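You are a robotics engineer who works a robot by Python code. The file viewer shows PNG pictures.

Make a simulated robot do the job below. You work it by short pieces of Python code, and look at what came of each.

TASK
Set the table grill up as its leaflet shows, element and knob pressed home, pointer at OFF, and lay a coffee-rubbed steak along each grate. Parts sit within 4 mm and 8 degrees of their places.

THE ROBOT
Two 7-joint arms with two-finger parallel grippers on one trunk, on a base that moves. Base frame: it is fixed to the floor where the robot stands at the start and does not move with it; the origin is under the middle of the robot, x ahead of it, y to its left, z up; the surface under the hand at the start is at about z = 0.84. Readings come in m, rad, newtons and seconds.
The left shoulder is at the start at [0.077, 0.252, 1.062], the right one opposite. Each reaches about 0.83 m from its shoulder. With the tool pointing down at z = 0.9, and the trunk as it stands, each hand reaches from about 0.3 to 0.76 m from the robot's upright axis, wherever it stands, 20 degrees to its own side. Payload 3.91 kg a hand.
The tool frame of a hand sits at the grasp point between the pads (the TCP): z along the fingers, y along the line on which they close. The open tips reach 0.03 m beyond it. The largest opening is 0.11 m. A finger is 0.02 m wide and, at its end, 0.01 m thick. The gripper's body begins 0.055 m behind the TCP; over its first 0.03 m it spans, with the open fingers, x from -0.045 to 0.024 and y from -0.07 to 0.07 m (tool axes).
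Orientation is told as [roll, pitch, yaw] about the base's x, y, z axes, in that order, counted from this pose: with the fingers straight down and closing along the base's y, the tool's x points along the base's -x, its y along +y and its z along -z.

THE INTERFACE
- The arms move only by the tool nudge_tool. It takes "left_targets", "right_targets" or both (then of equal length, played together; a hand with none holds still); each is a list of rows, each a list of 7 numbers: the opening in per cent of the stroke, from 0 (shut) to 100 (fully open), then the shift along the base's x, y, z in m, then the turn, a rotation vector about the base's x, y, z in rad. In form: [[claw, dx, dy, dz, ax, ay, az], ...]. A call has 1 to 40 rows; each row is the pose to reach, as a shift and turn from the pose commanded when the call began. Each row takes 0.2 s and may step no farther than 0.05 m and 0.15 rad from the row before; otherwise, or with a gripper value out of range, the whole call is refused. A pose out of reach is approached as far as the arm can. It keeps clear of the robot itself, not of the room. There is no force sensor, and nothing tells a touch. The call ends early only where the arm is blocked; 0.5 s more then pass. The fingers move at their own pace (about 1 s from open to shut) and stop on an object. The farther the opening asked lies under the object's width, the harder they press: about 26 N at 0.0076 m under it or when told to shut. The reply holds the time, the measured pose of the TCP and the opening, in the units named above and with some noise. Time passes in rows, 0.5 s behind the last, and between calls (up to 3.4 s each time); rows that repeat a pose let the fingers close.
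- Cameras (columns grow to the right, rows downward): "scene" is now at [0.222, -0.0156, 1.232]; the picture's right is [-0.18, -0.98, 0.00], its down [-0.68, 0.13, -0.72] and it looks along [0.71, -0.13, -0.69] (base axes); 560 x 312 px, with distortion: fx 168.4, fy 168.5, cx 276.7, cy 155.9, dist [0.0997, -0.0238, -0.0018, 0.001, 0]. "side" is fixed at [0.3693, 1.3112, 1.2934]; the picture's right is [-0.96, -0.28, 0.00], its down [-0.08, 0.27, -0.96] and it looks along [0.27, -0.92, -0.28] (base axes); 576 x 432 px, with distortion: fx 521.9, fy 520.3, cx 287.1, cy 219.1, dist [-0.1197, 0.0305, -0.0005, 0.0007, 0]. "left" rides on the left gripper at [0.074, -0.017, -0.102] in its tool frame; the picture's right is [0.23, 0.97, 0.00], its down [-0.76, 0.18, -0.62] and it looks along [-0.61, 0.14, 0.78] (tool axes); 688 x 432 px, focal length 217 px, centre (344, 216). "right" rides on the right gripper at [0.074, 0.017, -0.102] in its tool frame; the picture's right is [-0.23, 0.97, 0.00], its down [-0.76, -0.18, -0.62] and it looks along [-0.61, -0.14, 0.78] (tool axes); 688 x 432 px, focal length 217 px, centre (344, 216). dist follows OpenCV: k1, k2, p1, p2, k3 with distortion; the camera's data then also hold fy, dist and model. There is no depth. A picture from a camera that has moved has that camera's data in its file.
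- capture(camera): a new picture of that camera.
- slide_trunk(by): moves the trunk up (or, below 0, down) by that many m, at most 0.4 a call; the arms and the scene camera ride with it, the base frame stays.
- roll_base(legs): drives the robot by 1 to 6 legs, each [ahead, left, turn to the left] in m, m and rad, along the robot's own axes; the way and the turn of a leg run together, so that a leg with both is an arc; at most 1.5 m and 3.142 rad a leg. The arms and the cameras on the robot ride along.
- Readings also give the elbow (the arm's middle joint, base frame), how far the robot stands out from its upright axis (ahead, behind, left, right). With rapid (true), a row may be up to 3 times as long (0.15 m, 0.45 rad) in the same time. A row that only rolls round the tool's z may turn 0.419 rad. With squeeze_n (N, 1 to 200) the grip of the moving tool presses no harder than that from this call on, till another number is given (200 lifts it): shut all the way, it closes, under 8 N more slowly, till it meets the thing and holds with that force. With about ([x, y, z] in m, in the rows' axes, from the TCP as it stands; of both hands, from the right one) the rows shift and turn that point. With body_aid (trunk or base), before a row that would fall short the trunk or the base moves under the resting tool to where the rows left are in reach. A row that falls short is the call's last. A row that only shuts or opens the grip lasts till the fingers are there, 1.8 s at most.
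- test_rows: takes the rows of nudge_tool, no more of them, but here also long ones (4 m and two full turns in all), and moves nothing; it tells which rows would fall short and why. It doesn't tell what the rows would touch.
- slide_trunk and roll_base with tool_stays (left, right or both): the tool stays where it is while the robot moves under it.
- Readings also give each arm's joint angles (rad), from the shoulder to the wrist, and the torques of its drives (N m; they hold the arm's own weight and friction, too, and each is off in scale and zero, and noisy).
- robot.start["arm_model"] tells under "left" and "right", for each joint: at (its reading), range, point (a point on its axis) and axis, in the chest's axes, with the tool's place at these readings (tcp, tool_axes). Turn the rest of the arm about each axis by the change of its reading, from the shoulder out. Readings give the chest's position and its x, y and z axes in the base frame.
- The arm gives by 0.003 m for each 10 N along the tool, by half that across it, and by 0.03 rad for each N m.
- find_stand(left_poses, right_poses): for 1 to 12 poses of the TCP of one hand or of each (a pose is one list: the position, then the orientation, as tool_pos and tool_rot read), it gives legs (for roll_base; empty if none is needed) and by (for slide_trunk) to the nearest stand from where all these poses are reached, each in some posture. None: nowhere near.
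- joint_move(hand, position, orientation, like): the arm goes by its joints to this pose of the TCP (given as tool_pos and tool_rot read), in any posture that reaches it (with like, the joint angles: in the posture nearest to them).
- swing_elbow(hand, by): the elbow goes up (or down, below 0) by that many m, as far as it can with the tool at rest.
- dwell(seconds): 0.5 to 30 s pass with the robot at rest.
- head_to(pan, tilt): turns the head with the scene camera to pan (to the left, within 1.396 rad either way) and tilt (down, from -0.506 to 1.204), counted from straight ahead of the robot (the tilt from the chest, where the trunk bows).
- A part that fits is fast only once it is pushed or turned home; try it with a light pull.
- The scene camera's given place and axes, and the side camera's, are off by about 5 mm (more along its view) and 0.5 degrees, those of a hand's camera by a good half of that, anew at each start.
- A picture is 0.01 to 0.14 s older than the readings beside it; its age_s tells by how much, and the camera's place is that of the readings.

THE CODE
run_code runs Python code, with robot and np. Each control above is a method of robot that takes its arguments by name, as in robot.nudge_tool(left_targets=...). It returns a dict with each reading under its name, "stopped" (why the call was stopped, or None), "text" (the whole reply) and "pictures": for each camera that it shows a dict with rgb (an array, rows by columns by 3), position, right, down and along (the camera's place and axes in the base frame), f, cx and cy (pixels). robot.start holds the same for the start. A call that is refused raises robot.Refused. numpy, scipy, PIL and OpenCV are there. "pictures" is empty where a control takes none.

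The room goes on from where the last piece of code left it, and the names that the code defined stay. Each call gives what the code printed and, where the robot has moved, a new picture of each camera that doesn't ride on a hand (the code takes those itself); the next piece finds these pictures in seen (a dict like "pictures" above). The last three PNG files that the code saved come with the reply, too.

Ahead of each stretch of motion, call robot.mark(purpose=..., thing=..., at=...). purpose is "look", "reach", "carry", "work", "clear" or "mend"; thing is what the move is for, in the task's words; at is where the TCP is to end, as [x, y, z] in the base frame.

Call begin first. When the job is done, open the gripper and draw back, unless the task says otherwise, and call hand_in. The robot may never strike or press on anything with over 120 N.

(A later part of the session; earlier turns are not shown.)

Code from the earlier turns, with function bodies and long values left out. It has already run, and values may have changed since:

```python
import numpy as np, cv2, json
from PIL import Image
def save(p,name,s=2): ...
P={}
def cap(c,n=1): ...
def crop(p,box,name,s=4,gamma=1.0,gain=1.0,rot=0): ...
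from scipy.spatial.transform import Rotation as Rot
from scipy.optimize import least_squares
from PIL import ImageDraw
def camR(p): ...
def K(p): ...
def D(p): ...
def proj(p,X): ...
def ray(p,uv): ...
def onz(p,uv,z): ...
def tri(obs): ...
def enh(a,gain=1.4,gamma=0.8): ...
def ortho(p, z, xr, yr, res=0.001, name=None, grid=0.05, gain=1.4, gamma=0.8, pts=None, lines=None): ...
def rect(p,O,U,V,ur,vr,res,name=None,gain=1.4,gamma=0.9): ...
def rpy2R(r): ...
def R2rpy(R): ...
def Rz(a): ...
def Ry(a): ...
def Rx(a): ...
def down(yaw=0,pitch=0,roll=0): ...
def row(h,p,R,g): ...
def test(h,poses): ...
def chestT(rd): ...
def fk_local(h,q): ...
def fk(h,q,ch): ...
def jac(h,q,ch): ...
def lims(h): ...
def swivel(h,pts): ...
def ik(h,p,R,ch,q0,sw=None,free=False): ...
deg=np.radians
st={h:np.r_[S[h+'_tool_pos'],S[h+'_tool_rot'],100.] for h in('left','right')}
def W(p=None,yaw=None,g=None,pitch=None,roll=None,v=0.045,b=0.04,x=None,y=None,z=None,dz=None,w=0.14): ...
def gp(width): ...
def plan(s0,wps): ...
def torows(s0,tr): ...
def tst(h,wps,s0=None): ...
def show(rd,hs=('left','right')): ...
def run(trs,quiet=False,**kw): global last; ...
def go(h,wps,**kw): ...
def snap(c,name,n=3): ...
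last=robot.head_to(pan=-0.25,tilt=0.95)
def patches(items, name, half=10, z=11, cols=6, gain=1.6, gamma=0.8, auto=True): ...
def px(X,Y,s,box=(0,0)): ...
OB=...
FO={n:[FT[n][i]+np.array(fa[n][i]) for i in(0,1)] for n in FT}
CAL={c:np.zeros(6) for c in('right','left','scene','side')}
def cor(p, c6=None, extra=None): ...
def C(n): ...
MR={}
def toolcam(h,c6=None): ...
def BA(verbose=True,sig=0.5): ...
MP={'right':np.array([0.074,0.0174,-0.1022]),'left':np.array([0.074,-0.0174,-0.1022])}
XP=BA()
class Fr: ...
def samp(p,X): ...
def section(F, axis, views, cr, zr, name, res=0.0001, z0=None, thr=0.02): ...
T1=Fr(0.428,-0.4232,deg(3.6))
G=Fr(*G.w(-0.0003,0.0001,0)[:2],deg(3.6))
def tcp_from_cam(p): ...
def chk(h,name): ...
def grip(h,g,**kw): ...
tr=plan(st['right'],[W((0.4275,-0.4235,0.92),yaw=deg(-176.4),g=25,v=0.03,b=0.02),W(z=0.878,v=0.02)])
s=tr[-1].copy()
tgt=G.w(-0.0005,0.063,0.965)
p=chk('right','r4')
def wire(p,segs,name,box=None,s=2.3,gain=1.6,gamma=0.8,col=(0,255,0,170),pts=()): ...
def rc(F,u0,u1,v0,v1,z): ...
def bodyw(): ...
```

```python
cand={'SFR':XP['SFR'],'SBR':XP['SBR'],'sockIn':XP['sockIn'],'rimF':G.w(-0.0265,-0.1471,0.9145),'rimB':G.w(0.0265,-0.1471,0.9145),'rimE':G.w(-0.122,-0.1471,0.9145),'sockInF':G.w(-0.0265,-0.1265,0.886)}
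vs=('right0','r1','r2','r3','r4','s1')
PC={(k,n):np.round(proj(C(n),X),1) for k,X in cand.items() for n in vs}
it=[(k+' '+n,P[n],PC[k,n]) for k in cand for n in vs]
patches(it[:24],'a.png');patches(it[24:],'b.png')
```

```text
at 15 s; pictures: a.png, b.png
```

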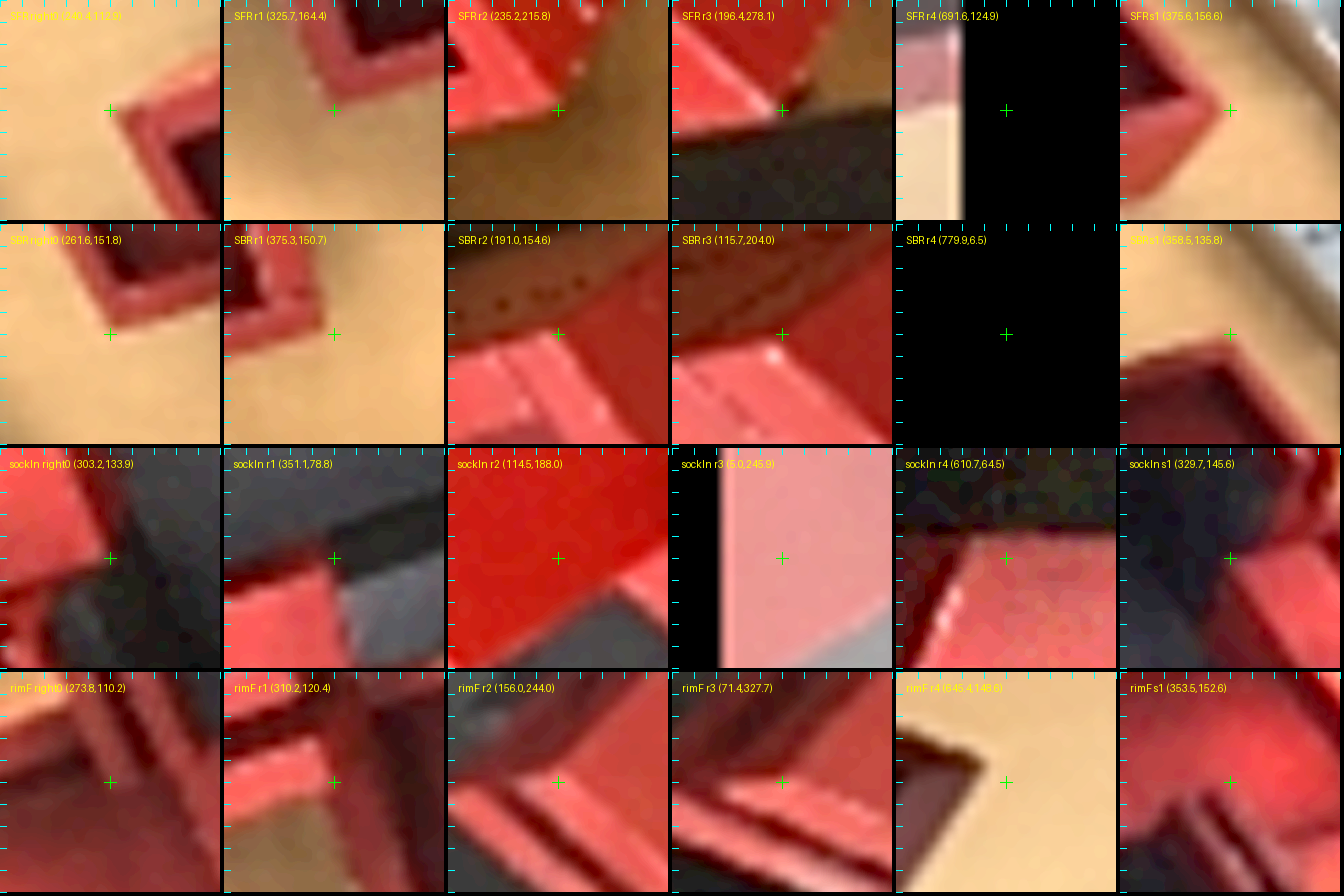

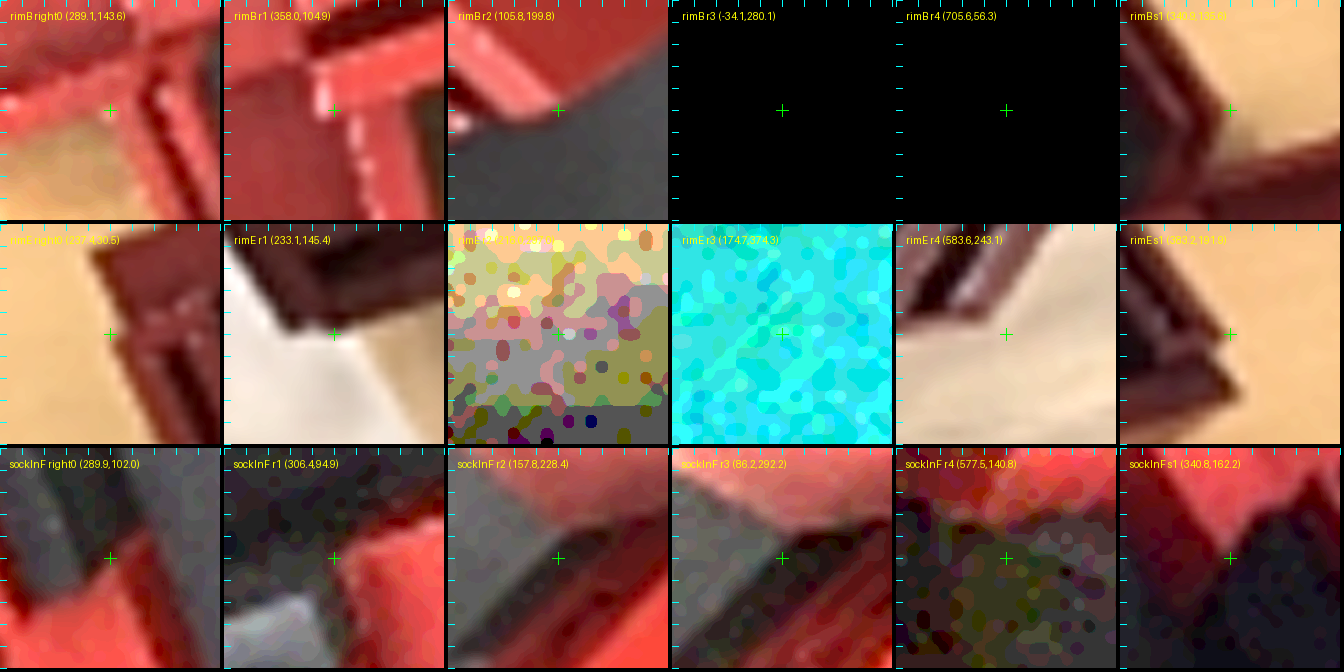

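```python
def addobs(d):
    for k,o in d.items():
        OB.setdefault(k,{})
        for n,dv in o.items(): OB[k][n]=PC[k,n]+np.array(dv)
addobs({'SFR':{'r3':(0,1.1)},'SBR':{'r3':(-.45,.4)},'sockIn':{'r4':(-3.1,-2.3),'r1':(-.45,.6)},
'rimF':{'r1':(-.4,.3),'r2':(.3,-1),'r3':(-.1,-.6),'r4':(-1.6,-1.5)},'rimB':{'r1':(-1.3,.8),'r2':(.2,-.6)},
'rimE':{'right0':(0,.4),'r1':(-.4,.3),'r4':(-1.7,-.9),'s1':(-.1,.3)},'sockInF':{'right0':(.9,.9),'r1':(.7,-.2),'r2':(.7,-2.45),'r3':(.7,-2.2),'s1':(-.4,-.2)}})
del OB['T1b']['right0']
EX={}
def BA(verbose=True,sig=0.4,ps=0.0005,pr=0.001):
    cams=list(CAL);keys=list(OB);pics=sorted({n for o in OB.values() for n in o})
    X0=np.array([tri([(C(n),uv) for n,uv in OB[k].items()])[0] for k in keys])
    x0=np.r_[np.concatenate([CAL[c] for c in cams]),[0.009,0.0,0.03],np.zeros(6*len(pics)),X0.ravel()]
    def un(x): return {c:x[6*i:6*i+6] for i,c in enumerate(cams)},x[24:27],{n:x[27+6*i:33+6*i] for i,n in enumerate(pics)},x[27+6*len(pics):].reshape(-1,3)
    def f(x,det=False):
        cal,ft,ex,X=un(x);r=[];dd={}
        for n in pics:
            q=cor(P[n],cal[P[n]['cam']],ex[n]);ks=[i for i,k in enumerate(keys) if n in OB[k]]
            e=proj(q,X[ks])-np.array([OB[keys[i]][n] for i in ks]);r.append(e.ravel()/sig);dd[n]={keys[i]:np.round(v,1).tolist() for i,v in zip(ks,e)}
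            r.append(ex[n]/np.r_[[ps]*3,[pr]*3])
        for n,o in FO.items():
            h=P[n]['cam'];w=P[n]['rd'][h+'_gripper_width']
            e=proj(toolcam(h,cal[h]),[[ft[0],-w/2-ft[1],ft[2]],[ft[0],w/2+ft[1],ft[2]]])-np.array(o);r.append(e.ravel()/sig);dd['F'+n]=np.round(e,1).tolist()
        r.append((ft-[0.009,0,0.03])/[0.002,0.001,0.0015])
        for c in cams: r.append(cal[c]/(np.r_[[0.003]*3,[0.005]*3] if c in('left','right') else np.r_[0.005,0.005,0.008,[0.009]*3]))
        return dd if det else np.concatenate(r)
    s=least_squares(f,x0,x_scale=0.001,loss='soft_l1',f_scale=2)
    cal,ft,ex,X=un(s.x);cov=np.linalg.inv(s.jac.T@s.jac);sd=np.sqrt(np.diag(cov))
    for i,c in enumerate(cams):
        CAL[c]=cal[c].copy()
        if verbose: print(c,'mm',cal[c][:3]*1000,'deg',np.degrees(cal[c][3:]),'sd',sd[6*i:6*i+3]*1000,np.degrees(sd[6*i+3:6*i+6]))
    EX.update(ex)
    if verbose:
        print('tip',ft*1000,'cost',s.cost)
        dd=f(s.x,True)
        for n,v in dd.items():
            if n in ex: print(n,'world shift mm',np.round(camR(P[n]).T@ex[n][:3]*1000,1),np.round(np.degrees(ex[n][3:]),2),{k:e for k,e in v.items() if max(abs(e[0]),abs(e[1]))>0.55})
            else: print(n,v)
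        for k,x,e in zip(keys,X,sd[27+6*len(pics):].reshape(-1,3)): print(k,np.round(x,4).tolist(),np.round(e*1000,1),np.round(G.l(x)*1000,1))
    return dict(zip(keys,X))
def C(n): return cor(P[n],None,EX.get(n))
XP=BA()
for n in ('right0','r1','r2','r3','r4'):
    rd=P[n]['rd']; p,R,_,_=fk('right',rd['right_joint angles'],chestT(rd));t,Rc=tcp_from_cam(P[n]); print(n,'fk',np.round(p,4).tolist(),'read-fk',np.round((rd['right_tool_pos']-p)*1000,1),'cam-fk',np.round((t-p)*1000,1),'rot',np.round(np.degrees(Rot.from_matrix(Rc@R.T).as_rotvec()),2),np.round(np.degrees(Rot.from_matrix(rpy2R(rd['right_tool_rot'])@R.T).as_rotvec()),2))
```

```text
right mm [ 1.158 -0.618  0.348] deg [ 0.189  0.352 -0.084] sd [0.358 0.992 1.151] [0.124 0.092 0.073]
left mm [ 2.708 -0.553 -0.911] deg [0.187 0.166 0.138] sd [0.432 1.078 1.151] [0.221 0.132 0.114]
scene mm [2.525 0.741 1.141] deg [ 0.117  0.055 -0.334] sd [1.271 1.871 1.644] [0.222 0.142 0.14 ]
side mm [ 1.835 -2.61  -3.199] deg [ 0.042 -0.064  0.23 ] sd [4.1   4.165 6.976] [0.181 0.163 0.402]
tip [ 9.554  0.911 30.086] cost 30.877033471012748
left0 world shift mm [-0.   0.1 -0.1] [0.01 0.   0.02] {}
r1 world shift mm [ 0.8 -0.  -0.2] [-0.    0.01  0.02] {}
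r2 world shift mm [-0.2  0.2 -0. ] [-0.01 -0.01 -0.01] {}
r3 world shift mm [ 0.1  0.1 -0.4] [0.02 0.01 0.01] {}
r4 world shift mm [-0.1 -0.4  0.3] [-0.    0.02  0.01] {}
right0 world shift mm [-0.4  0.1  0.4] [ 0.01 -0.01 -0.02] {'boxBL': [0.6, -0.1]}
s1 world shift mm [-0. -0. -0.] [ 0.  0. -0.] {}
side0 world shift mm [-0. -0.  0.] [ 0. -0.  0.] {'boxFL': [-0.7, -0.1]}
Fright0 [[0.6, 0.6], [0.1, -0.1]]
Fr1 [[0.0, -0.0], [-0.1, -0.3]]
Fr2 [[-0.8, -0.7], [-0.3, 0.6]]
Fleft0 [[-0.1, 0.3], [0.1, -0.3]]
SFR [0.3851, -0.307, 0.8822] [0.5 0.4 1.5] [ -34.6 -213.4  882.2]
SBR [0.4546, -0.3029, 0.8822] [0.5 0.5 1.4] [  35.1 -213.7  882.2]
BBR [0.5508, -0.2304, 0.9155] [1.2 0.7 2.6] [ 135.6 -147.4  915.5]
BFR [0.2854, -0.2472, 0.9074] [0.6 0.6 1.8] [-130.3 -147.5  907.4]
shaft [0.67, -0.3076, 0.8971] [3.5 2.  4.1] [ 249.7 -232.   897.1]
T1a [0.4024, -0.4247, 0.8716] [0.6 0.5 1.6] [ -24.7 -332.   871.6]
T1b [0.4533, -0.4217, 0.872] [0.6 0.5 1.7] [  26.3 -332.2  872. ]
T2a [0.4161, -0.6319, 0.8727] [0.8 1.4 1.9] [ -24.1 -539.7  872.7]
T2b [0.4673, -0.6306, 0.8727] [0.8 1.7 2.1] [  27.2 -541.5  872.7]
BBL [0.5311, 0.0638, 0.9148] [0.8 0.7 1.7] [134.5 147.4 914.8]
boxFL [0.6405, -0.2824, 0.8913] [1.5 1.  2.3] [ 221.8 -204.9  891.3]
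boxFR [0.6432, -0.3333, 0.8906] [1.8 1.4 2.6] [ 221.3 -255.8  890.6]
boxBL [0.6953, -0.2812, 0.8901] [1.7 1.  2.3] [ 276.7 -207.2  890.1]
sockIn [0.4406, -0.2169, 0.8833] [0.4 0.5 1.6] [  26.5 -127.   883.3]
rimF [0.3895, -0.2405, 0.9139] [0.4 0.4 1.4] [ -26.  -147.4  913.9]
rimB [0.4419, -0.2374, 0.9146] [0.5 0.5 1.5] [  26.4 -147.6  914.6]
rimE [0.2934, -0.2468, 0.9135] [0.5 0.5 1.5] [-122.3 -147.5  913.5]
sockInF [0.389, -0.2201, 0.8842] [0.4 0.5 1.5] [ -25.2 -126.9  884.2]
right0 fk [0.4094, -0.1402, 1.1686] read-fk [-0.2  0.5  0.2] cam-fk [1.  1.  0.8] rot [0.01 0.   0.06] [0.07 0.   0.1 ]
r1 fk [0.4193, -0.26, 1.0598] read-fk [ 0.4 -2.  -0.1] cam-fk [-0.  -0.1  0.1] rot [-0.1   0.09 -0.08] [-0.1   0.1  -0.12]
r2 fk [0.4279, -0.4298, 0.9604] read-fk [-0.4 -0.7 -1.5] cam-fk [0.9 0.2 0.3] rot [-0.07  0.09  0.03] [-0.1   0.15 -0.04]
r3 fk [0.4272, -0.4243, 0.8786] read-fk [-0.7  0.6 -0.3] cam-fk [-0.   1.3  0.1] rot [0.05 0.09 0.21] [ 0.09 -0.    0.07]
r4 fk [0.4022, -0.0295, 0.9606] read-fk [-0.9  0.2 -0.3] cam-fk [ 1.   1.4 -0.4] rot [ 0.11 -0.01 -0.07] [-0.01  0.1  -0.11]
at 15 s; pictures: none, as the robot has not moved
```

```python
def prof(F,axis,n,ar,cr,z,res=0.0002):
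    p=C(n) if isinstance(n,str) else n;cs=np.arange(cr[0],cr[1],res);A,Cc=np.meshgrid(np.linspace(ar[0],ar[1],80),cs,indexing='ij')
    return cs,samp(p,F.w(A,Cc,z) if axis=='u' else F.w(Cc,A,z)).mean(0)
def wallprof(F,axis,n,ar,c,zr,res=0.001):
    p=C(n);zs=np.arange(zr[0],zr[1],res);A,Z=np.meshgrid(np.linspace(ar[0],ar[1],80),zs,indexing='ij')
    pr=samp(p,F.w(A,c,Z) if axis=='u' else F.w(c,A,Z)).mean(0).mean(1);print(n,axis,c,' '.join('%d:%.1f'%(round(z*1000),v) for z,v in zip(zs,pr)))
wallprof(G,'v','r4',(-0.11,-0.04),-0.1147,(0.84,0.87))
wallprof(G,'u','r4',(-0.1,-0.04),-0.1272,(0.84,0.87))
wallprof(G,'u','r4',(-0.02,0.02),-0.1272,(0.84,0.87))
wallprof(G,'v','r1',(-0.11,-0.09),0.1147,(0.84,0.87))
wallprof(G,'v','s1',(-0.1,0.1),0.1147,(0.84,0.87))
wallprof(G,'v','r2',(-0.0,0.1),-0.1147,(0.84,0.87))
```

```text
r4 v -0.1147 840:35.9 841:35.8 842:35.6 843:35.5 844:35.5 845:35.5 846:35.4 847:35.2 848:35.0 849:35.0 850:35.0 851:34.9 852:34.8 853:34.5 854:34.3 855:34.3 856:34.6 857:34.8 858:34.8 859:34.8 860:34.8 861:34.9 862:34.9 863:34.8 864:34.8 865:34.8 866:34.8 867:34.8 868:34.8 869:34.8 870:34.7
r4 u -0.1272 840:35.9 841:35.9 842:35.9 843:35.7 844:35.4 845:35.2 846:35.0 847:34.9 848:35.0 849:34.9 850:35.0 851:35.0 852:35.0 853:34.9 854:34.9 855:34.9 856:34.9 857:35.0 858:35.0 859:34.9 860:34.9 861:35.0 862:34.9 863:35.0 864:35.0 865:35.0 866:35.0 867:35.0 868:34.9 869:35.0 870:35.0
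r4 u -0.1272 840:36.2 841:36.3 842:36.2 843:36.1 844:36.0 845:35.7 846:35.5 847:35.4 848:35.3 849:35.2 850:35.3 851:35.2 852:35.2 853:35.1 854:34.8 855:34.7 856:35.0 857:35.0 858:34.9 859:34.8 860:34.9 861:35.2 862:35.7 863:35.7 864:35.6 865:35.5 866:35.6 867:35.5 868:35.7 869:35.7 870:35.9
r1 v 0.1147 840:47.1 841:47.1 842:47.1 843:47.2 844:47.2 845:47.1 846:47.0 847:46.8 848:46.7 849:46.7 850:46.7 851:46.7 852:46.8 853:46.8 854:46.6 855:45.9 856:44.8 857:43.5 858:42.4 859:41.7 860:41.5 861:41.5 862:41.7 863:41.8 864:41.8 865:41.9 866:42.1 867:42.2 868:42.4 869:42.5 870:42.7
s1 v 0.1147 840:46.5 841:46.4 842:46.3 843:46.2 844:46.2 845:46.2 846:46.1 847:46.1 848:46.0 849:45.9 850:45.8 851:45.6 852:45.4 853:45.0 854:44.6 855:44.1 856:43.6 857:43.2 858:42.9 859:42.8 860:42.8 861:42.9 862:43.0 863:43.1 864:43.2 865:43.3 866:43.5 867:43.6 868:43.8 869:43.9 870:44.1
r2 v -0.1147 840:38.6 841:38.4 842:38.3 843:38.1 844:38.0 845:37.9 846:37.8 847:37.6 848:37.5 849:37.4 850:37.3 851:37.1 852:36.9 853:36.8 854:36.8 855:36.8 856:36.8 857:36.8 858:36.8 859:36.8 860:36.8 861:36.9 862:37.2 863:37.5 864:37.7 865:37.7 866:37.8 867:37.8 868:37.9 869:37.9 870:37.9
at 15 s; pictures: none, as the robot has not moved
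```

```python
t=st['right'][:3].copy()
go('right',[W((t[0]-0.0007,t[1],0.935),yaw=deg(-176.5),v=0.015,b=0.005),W(z=0.893,v=0.012)])
p=chk('right','r5')
d=np.abs(P['r5']['rgb'].astype(int)-P['r4']['rgb'])
crop(p,(0,0,688,432),'a.png',2.3,0.8,1.5)
```

```text
right pos [0.399, -0.029, 0.8922] rot [  -0.1   -0.1 -176.2] w 0.0038 err mm [-2.  -0.  -0.8] 
   q [ 2.475  0.314 -1.85   2.014 -1.34   1.285  1.555] elbow [0.3857, -0.326, 1.1632] sw 21 tq [17.93, 2.04, 6.73, -0.64, 0.1, 0.48, -0.02]
t 17.3 stopped None base [0.0012, -0.0005, -0.002] chest [0.0608, -0.0002, 1.0734] [0.8455, 0.0, -0.5339]
{"right joints allow a turn about the tool's z of": [1.745, -4.538]}
r5 tcp by camera [0.4, -0.03, 0.8935] [   0.02   -0.08 -176.22] minus cmd mm [-1.1 -1.   0.5]
at 17 s; pictures: scene, side, a.png
```

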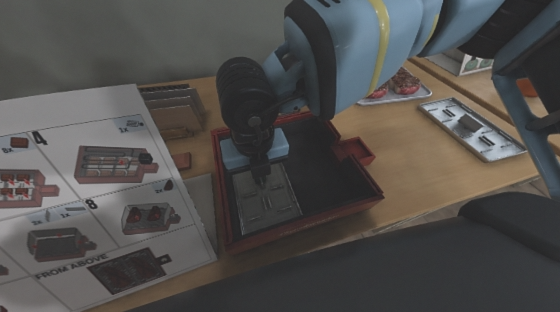

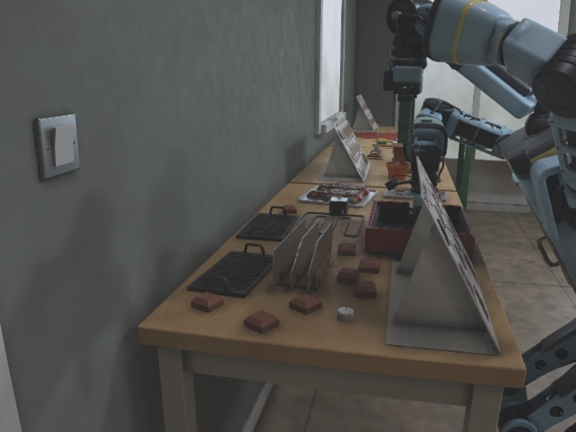

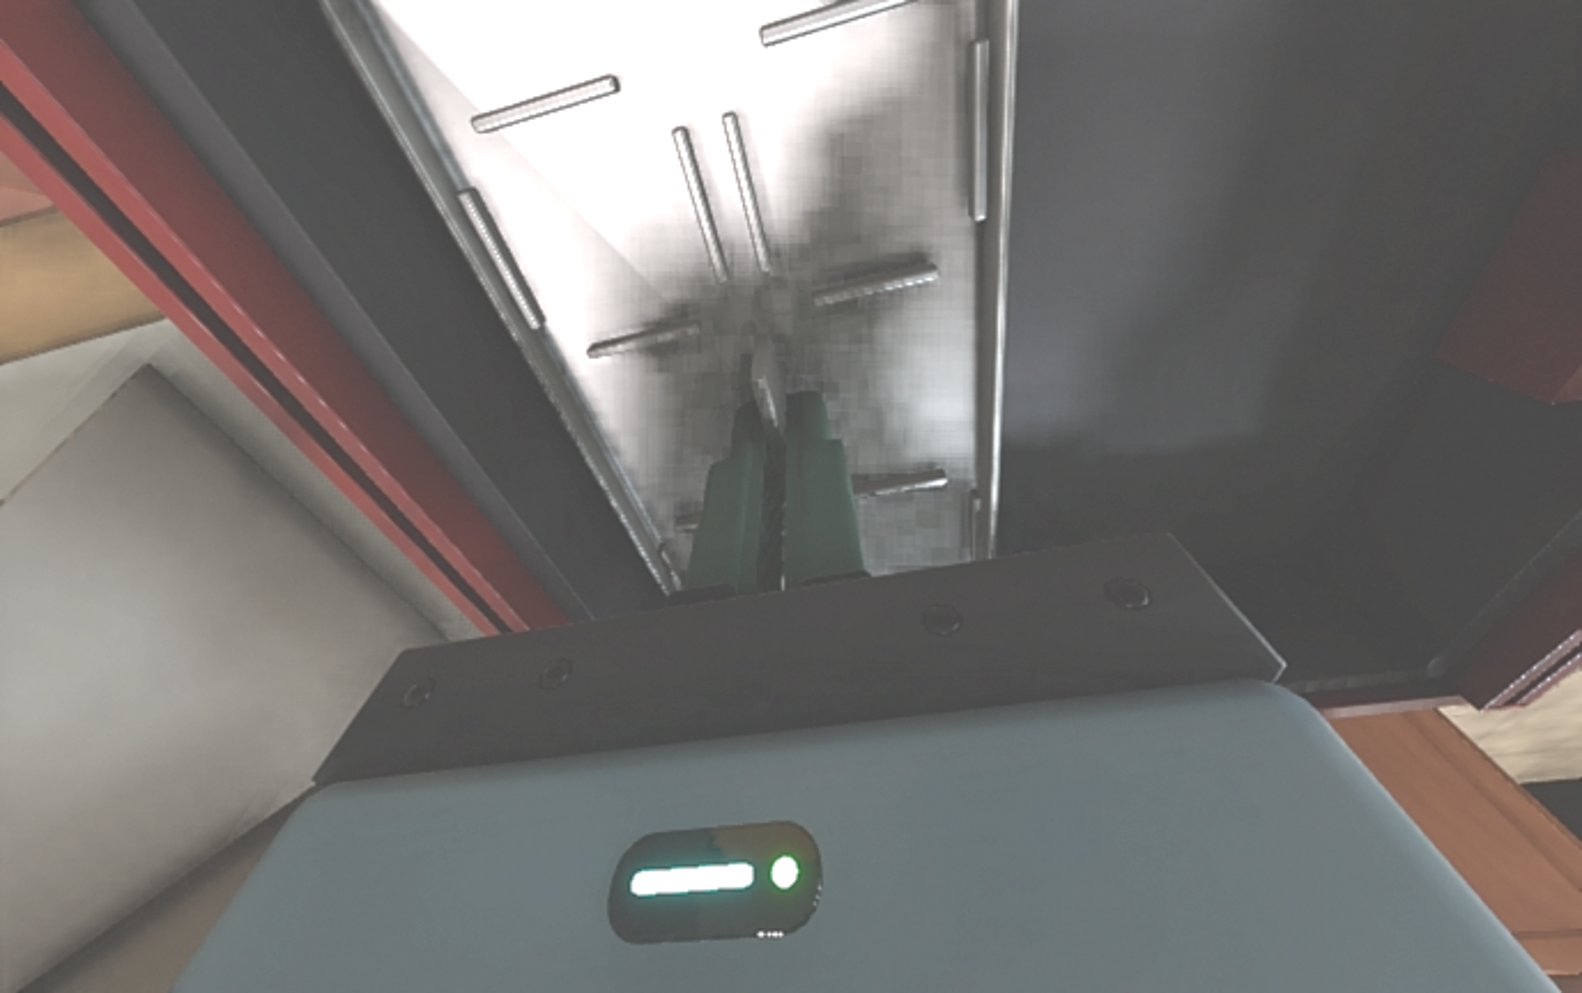

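```python
wallprof(G,'u','r5',(-0.07,-0.035),-0.1272,(0.84,0.87))
wallprof(G,'u','r5',(-0.02,0.02),-0.1272,(0.84,0.87))
section(G,'u',[('r5',(0.0,0.02))],(0.12,0.16),(0.89,0.925),'d.png',z0=0.914,thr=0.05)
section(G,'u',[('r5',(0.0,0.02))],(0.12,0.135),(0.89,0.925),'d.png',z0=0.901,thr=0.05)
section(G,'u',[('r5',(0.0,0.02))],(0.0,0.13),(0.85,0.925),'d.png',z0=0.868,thr=0.2)
section(G,'v',[('r5',(0.083,0.10))],(0.02,0.09),(0.85,0.925),'d.png',z0=0.862,thr=0.2)
snap('scene','s3',4)
wire(C('s3'),bodyw()[:3]+[rc(G,-.1125,.1125,0.001,.125,.868)],'a.png',box=(190,100,400,270),s=7,gain=2)
```

```text
r5 u -0.1272 840:39.2 841:39.1 842:39.1 843:38.9 844:38.9 845:38.7 846:38.7 847:38.5 848:38.2 849:38.0 850:37.7 851:37.6 852:37.3 853:37.3 854:37.1 855:36.6 856:36.3 857:36.2 858:36.2 859:36.2 860:36.2 861:36.3 862:36.8 863:37.0 864:37.1 865:37.0 866:37.1 867:37.3 868:37.1 869:37.2 870:37.2
r5 u -0.1272 840:38.9 841:39.0 842:39.0 843:38.9 844:38.9 845:38.8 846:38.8 847:38.6 848:38.3 849:38.3 850:37.9 851:37.6 852:37.5 853:37.3 854:36.7 855:36.5 856:37.8 857:37.9 858:38.0 859:38.1 860:38.2 861:38.2 862:38.4 863:38.3 864:36.6 865:35.0 866:33.5 867:31.8 868:30.4 869:28.7 870:27.1
r5 cam (0.0438,0.9949) 115.4(0.38) 116.4(0.20) 122.5(0.11) 134.0(0.67) 135.2(0.20) 138.8(0.88) 142.3(0.78) 146.8(0.32) 153.6(0.08) 157.1(0.18) 158.3(0.12) 163.3(0.08)
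r5 cam (0.0438,0.9949) 101.4(0.70) 102.9(1.27) 104.3(0.10) 127.0(0.37) 128.1(0.16) 134.9(0.10) 147.3(0.06) 148.6(0.57) 149.9(0.16) 154.0(0.80)
r5 cam (0.0438,0.9949) -0.1(1.39) 2.0(1.72) 7.2(0.88) 63.1(0.61) 64.4(0.51) 67.6(0.30) 113.4(0.31) 115.1(0.52) 117.2(0.30) 121.6(0.31) 123.8(0.73)
r5 cam (0.0719,0.9949) 29.6(0.44) 31.9(0.66) 33.4(0.91) 35.7(0.28) 81.1(2.49) 81.7(2.21) 82.4(0.58) 83.5(2.23) 84.2(2.82) 99.8(3.90)
at 17 s; pictures: d.png, a.png
```

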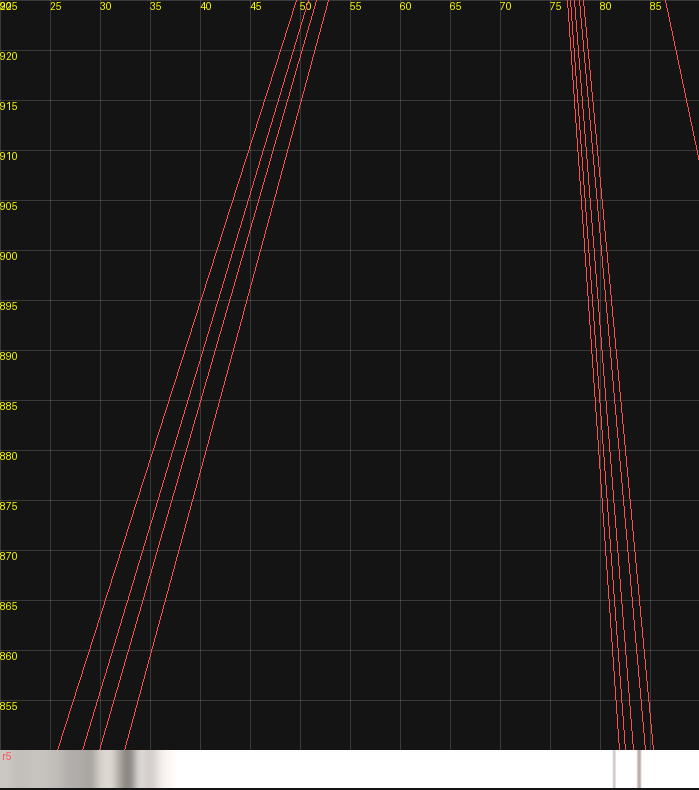

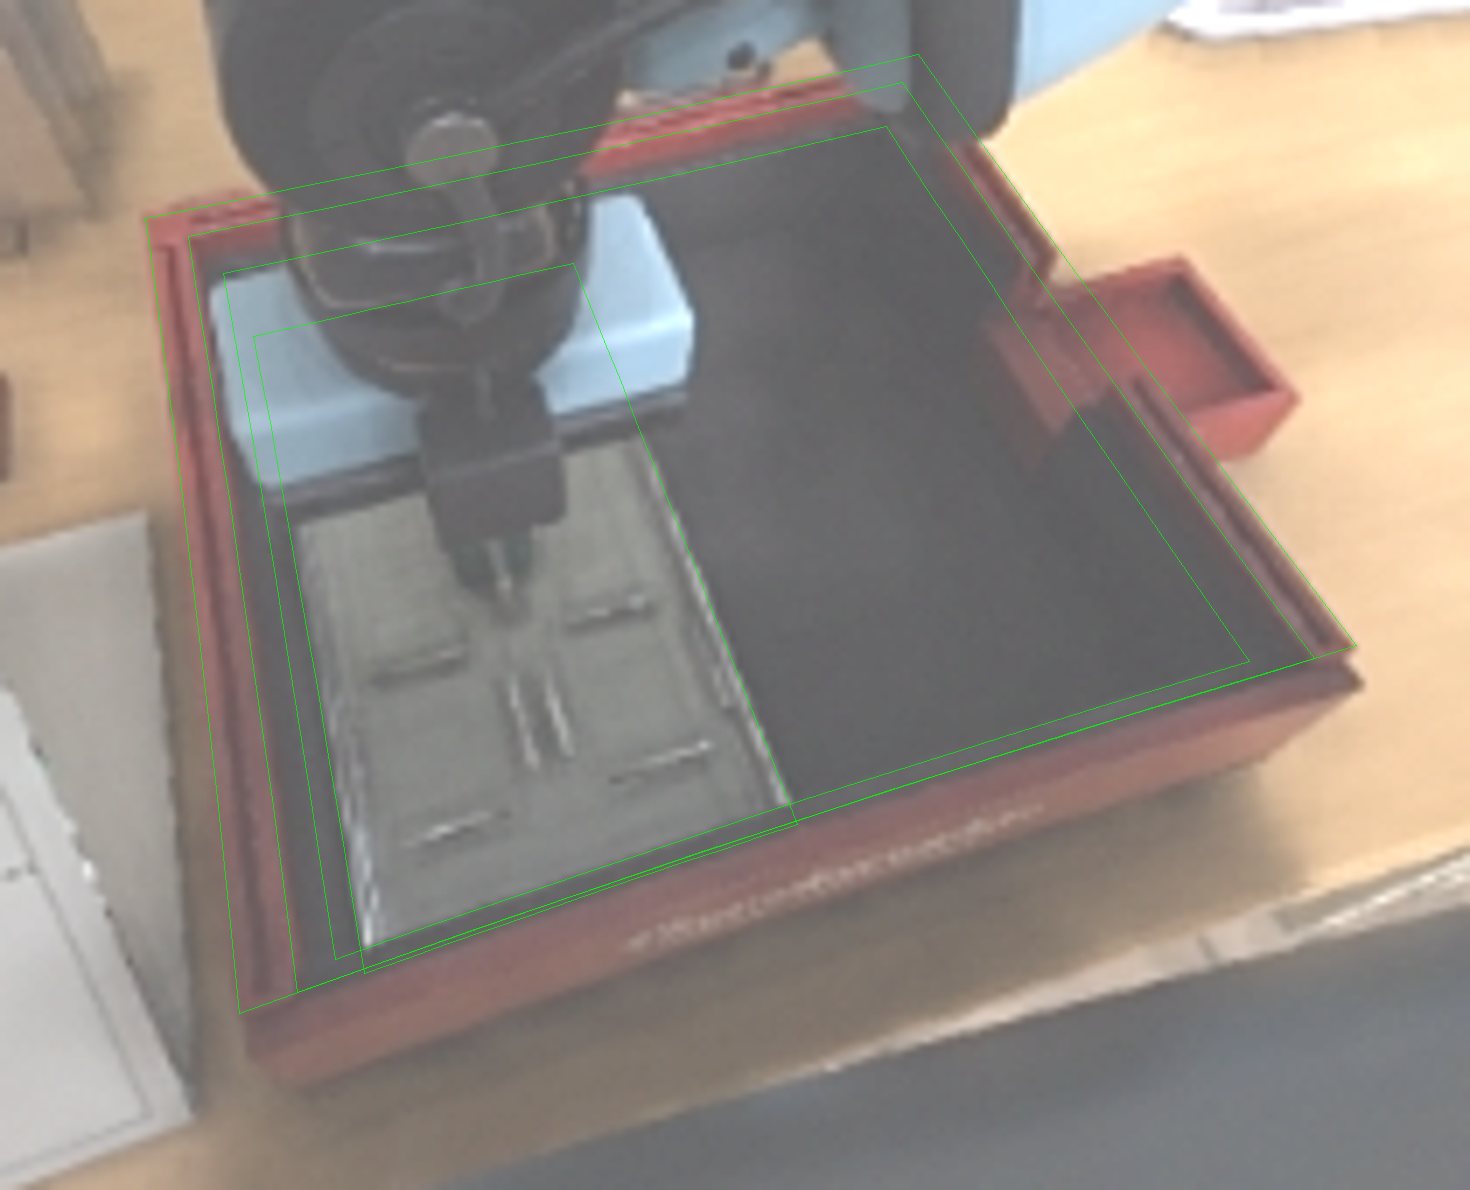

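```python
s=st['right'].copy();s[0]+=0.0013;s[1]+=0.0015;s2=s.copy();s2[6]=25
run({'right':np.array([s,s,s2])},quiet=True)
robot.mark(purpose="reach", thing="second briquette tray", at=[0.4417,-0.631,0.878])
go('right',[W(z=0.975,v=0.035,b=0.04),W((0.4415,-0.631,0.975),yaw=deg(-178.6),b=0.04),W(z=0.925,v=0.03)])
p=chk('right','r6');snap('scene','s4',4)
T2=Fr(0.4417,-0.6312,deg(1.4))
ortho(p,0.847,(0.32,0.56),(-0.72,-0.54),0.0002,'a.png',grid=0.02,gain=1.1,lines=[rc(T2,-.0835,.0835,-.0055,.0055,0),rc(T2,-.032,.032,-.047,.047,0)])
section(T2,'v',[('r6',(0.02,0.04)),('r6',(-0.04,-0.02))],(0.02,0.10),(0.835,0.86),'d.png',z0=0.847,thr=0.3)
section(T2,'u',[('r6',(0.05,0.07)),('r6',(-0.01,0.02))],(-0.07,0.07),(0.835,0.86),'d.png',z0=0.853,thr=0.3)
wire(C('s4'),bodyw()[:3]+[rc(G,-.1125,.1125,0.001,.125,.868)],'b.png',box=(190,100,400,270),s=6,gain=2)
```

```text
right pos [0.4415, -0.632, 0.9257] rot [  -0.2    0.1 -178.5] w 0.0278 err mm [ 0.  -1.   0.7] 
   q [ 2.468  1.468 -1.785  1.396 -1.553  1.693 -0.098] elbow [0.1372, -0.5797, 1.0747] sw -4 tq [10.21, -4.95, 6.74, 0.88, -0.07, 0.32, 0.01]
t 22.2 stopped None base [0.0012, -0.0005, -0.002] chest [0.0607, -0.0002, 1.0736] [0.8457, 0.0, -0.5337]
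{"right joints allow a turn about the tool's z of": [2.967, -2.793]}
r6 tcp by camera [0.4426, -0.6307, 0.9258] [  -0.2     0.08 -178.52] minus cmd mm [1.1 0.3 0.8]
r6 cam (0.0748,1.0273) 31.9(1.02) 34.2(1.45) 35.6(0.83) 83.0(0.69) 83.7(1.40) 84.5(0.72) 85.7(1.23) 86.5(0.98) 106.9(0.63) 109.3(3.43)
r6 cam (0.0748,1.0273) 32.1(1.10) 34.5(1.13) 35.9(0.53) 83.2(0.48) 84.0(1.86) 84.8(1.64) 86.1(0.79) 86.9(0.58) 95.6(2.79)
r6 cam (-0.0183,1.0273) -62.2(0.76) -60.9(0.52) -59.8(1.50) -57.3(1.02) -55.8(0.71) -54.7(1.58) -53.7(1.05) -7.3(0.85) -5.0(0.51) -4.2(0.45) 2.4(0.31) 3.5(1.01) 5.8(0.56) 6.7(0.32) 53.5(1.05) 56.3(1.71) 59.1(0.73) 60.5(0.47) 61.7(1.09)
r6 cam (-0.0183,1.0273) -62.6(0.81) -60.2(1.21) -56.2(0.92) -2.9(0.84) -0.4(0.86) 3.3(0.60) 55.5(0.58) 59.0(0.65) 61.5(0.87)
at 22 s; pictures: scene, side, a.png, d.png, b.png
```

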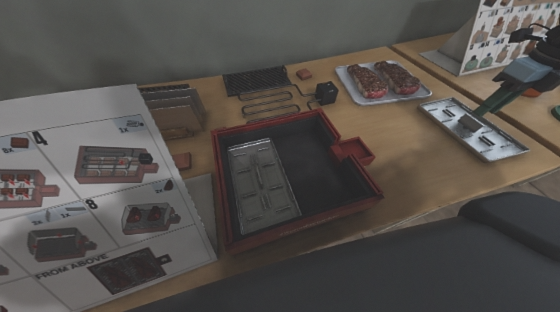

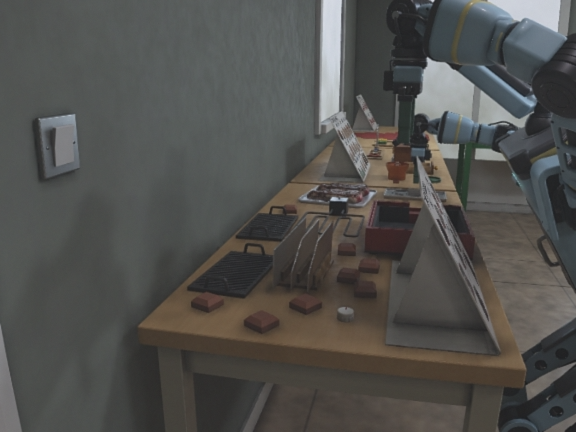

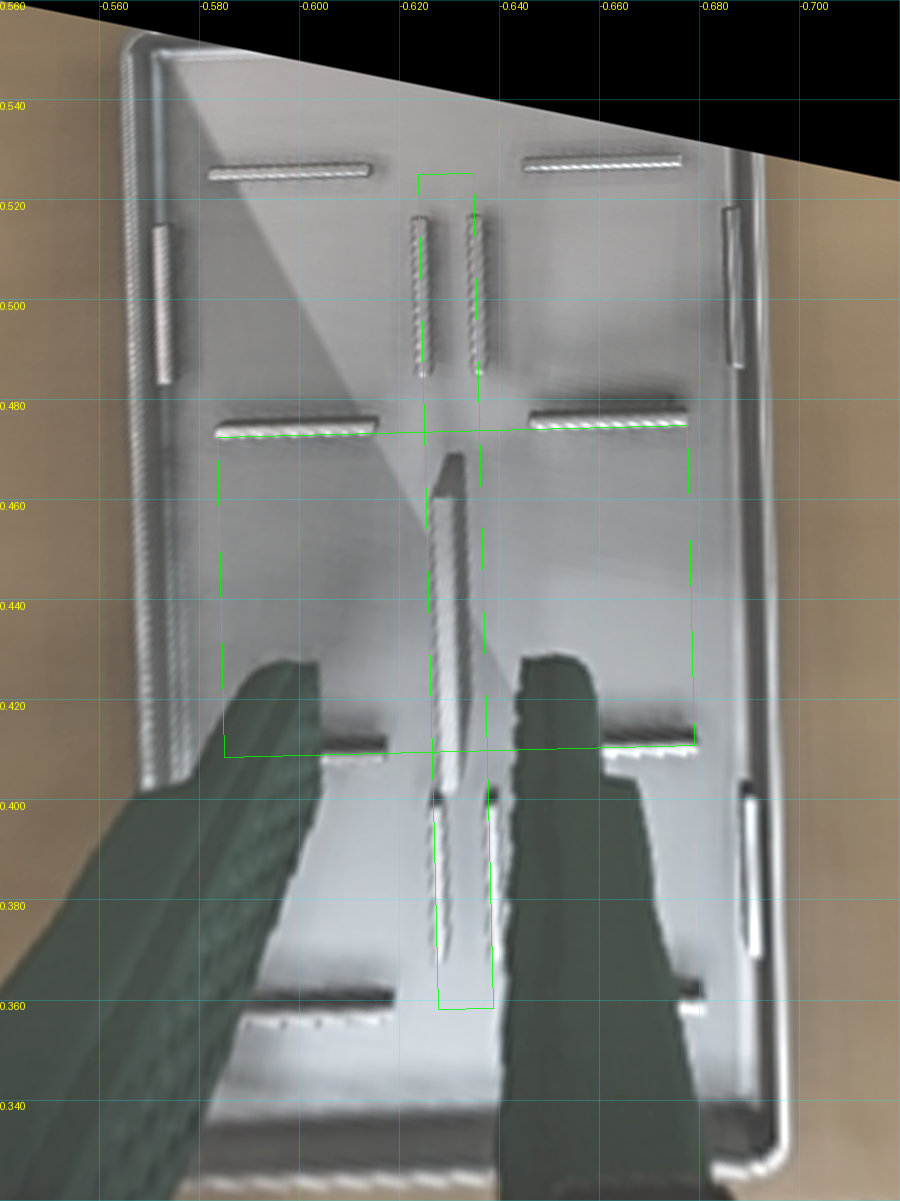

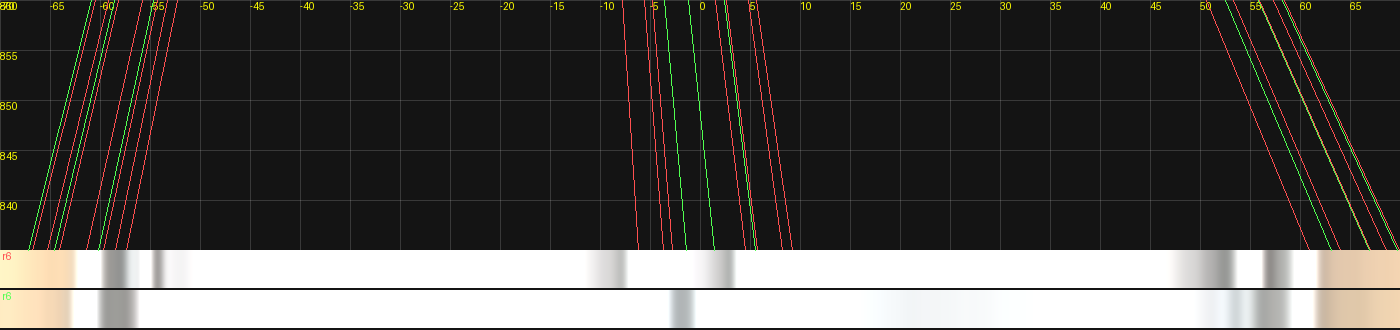

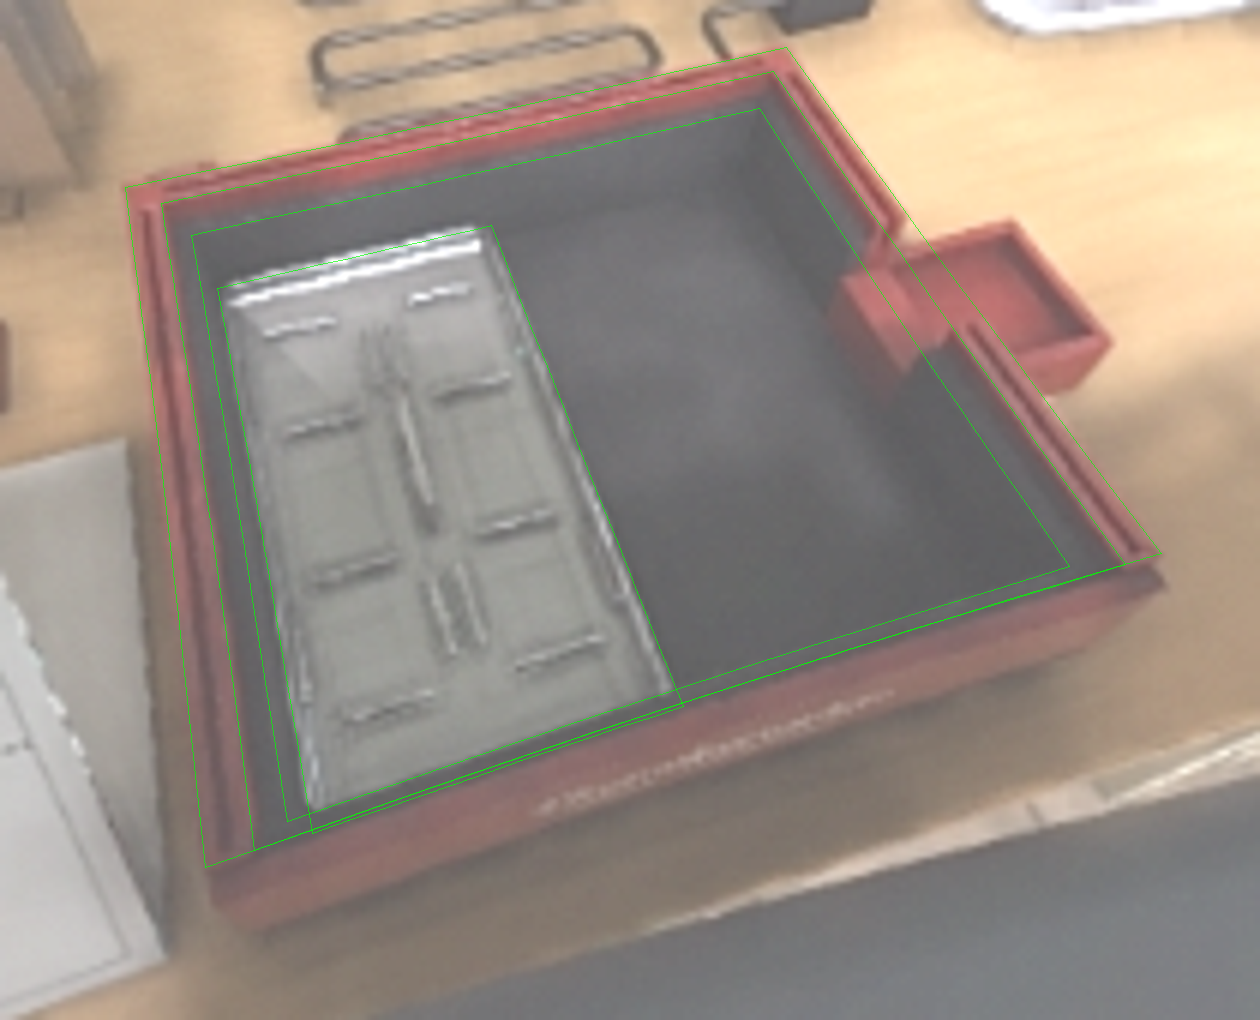

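```python
def close_after(tr,g=0):
    s=tr[-1].copy();s[6]=g;return np.vstack([tr,s])
run({'right':close_after(plan(st['right'],[W((0.4425,-0.6318,0.878),yaw=deg(-178.3),v=0.02)]))})
p=chk('right','r7')
tgt=G.w(0.0,-0.063,0.965)
robot.mark(purpose="carry", thing="second briquette tray", at=[float(tgt[0]),float(tgt[1]),0.893])
if last['right_gripper_width']>0.002:
    go('right',[W(z=0.975,v=0.035,b=0.04),W((tgt[0],tgt[1],0.975),yaw=deg(-176.5),b=0.015),W(z=0.948,v=0.015)])
    p=chk('right','r8')
    zt=tcp_from_cam(p)[0][2]-0.8786
    section(G,'v',[('r8',(-0.043,-0.023)),('r8',(-0.103,-0.083))],(0.02,0.10),(0.835,0.86),'d.png',z0=0.847+zt,thr=0.3)
    section(G,'u',[('r8',(0.05,0.07)),('r8',(-0.01,0.02))],(-0.13,0.0),(0.835,0.86),'d.png',z0=0.853+zt,thr=0.5)
    section(G,'u',[('r8',(0.04,0.07))],(0.0,0.13),(0.835,0.86),'d.png',z0=0.868,thr=0.3)
    wire(p,bodyw()[:3]+[rc(G,-.1125,.1125,0.001,.125,.868)],'a.png',gain=1.4)
```

```text
right pos [0.4436, -0.6326, 0.8763] rot [  -0.1    0.1 -178.1] w 0.004 err mm [ 1.1 -0.8 -1.7] 
   q [ 2.368  1.477 -1.815  1.408 -1.545  1.562 -0.105] elbow [0.1378, -0.5837, 1.0679] sw 1 tq [10.62, -2.95, 6.09, 1.16, 0.12, 0.4, 0.12]
t 23.9 stopped None base [0.0012, -0.0005, -0.002] chest [0.0607, -0.0002, 1.0736] [0.8457, 0.0, -0.5337]
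{"right joints allow a turn about the tool's z of": [2.967, -2.793]}
r7 tcp by camera [0.442, -0.631, 0.8787] [  -0.14    0.12 -178.07] minus cmd mm [-0.5  0.8  0.7]
right pos [0.4097, -0.1549, 0.9471] rot [  -0.1    0.1 -176.4] w 0.004 err mm [-0.5 -0.2 -0.9] 
   q [ 2.519  0.728 -1.763  2.164 -1.297  1.47   1.335] elbow [0.3267, -0.4507, 1.1584] sw 12 tq [16.14, -0.79, 6.17, -1.11, -0.05, 0.23, 0.06]
t 27.6 stopped None base [0.0012, -0.0005, -0.002] chest [0.06, -0.0003, 1.0744] [0.8464, 0.0, -0.5326]
{"right joints allow a turn about the tool's z of": [1.745, -4.363]}
r8 tcp by camera [0.4107, -0.1543, 0.9476] [   0.08    0.14 -176.45] minus cmd mm [ 0.6  0.4 -0.4]
r8 cam (0.0743,1.0493) 30.5(0.36) 31.4(0.37) 33.0(1.22) 34.8(1.32) 82.4(2.22) 83.0(1.94) 83.7(0.57) 84.9(2.12) 85.6(2.49) 103.6(3.50)
r8 cam (0.0743,1.0493) 30.6(1.00) 32.7(1.19) 38.5(0.36) 82.3(1.83) 82.9(2.46) 83.5(1.59) 84.8(1.37) 85.5(1.47) 89.9(3.17)
r8 cam (-0.0812,1.0493) -139.7(1.05) -136.1(0.89) -132.0(1.00) -125.3(2.38) -123.8(0.91) -123.0(1.52) -119.9(1.33) -118.2(1.04) -117.4(1.77) -70.5(1.19) -69.4(1.12) -67.9(1.12) -67.2(1.18) -60.0(1.71) -59.1(1.48) -57.2(1.09) -56.4(1.10) -11.9(1.59) -9.6(1.27) -6.9(1.86) -3.5(0.77) -2.1(0.95) -1.1(1.40) 11.3(0.67) 13.7(0.99) 18.6(0.68)
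r8 cam (-0.0812,1.0493) -125.2(1.95) -122.8(1.63) -117.6(0.92) -76.0(0.70) -9.7(0.54) -7.6(0.87) -3.3(0.70) -0.8(1.22)
r8 cam (-0.0812,1.0493) 17.6(1.19) 20.7(0.95) 24.7(1.39) 26.1(0.35) 29.5(0.59) 31.5(0.75) 32.9(1.07) 50.5(0.52) 54.0(0.78) 56.1(0.36) 61.0(0.54) 64.7(0.85) 66.4(0.31) 109.6(0.78) 114.3(0.55) 116.3(0.53) 124.9(0.61)
at 28 s; pictures: scene, side, d.png, a.png
```

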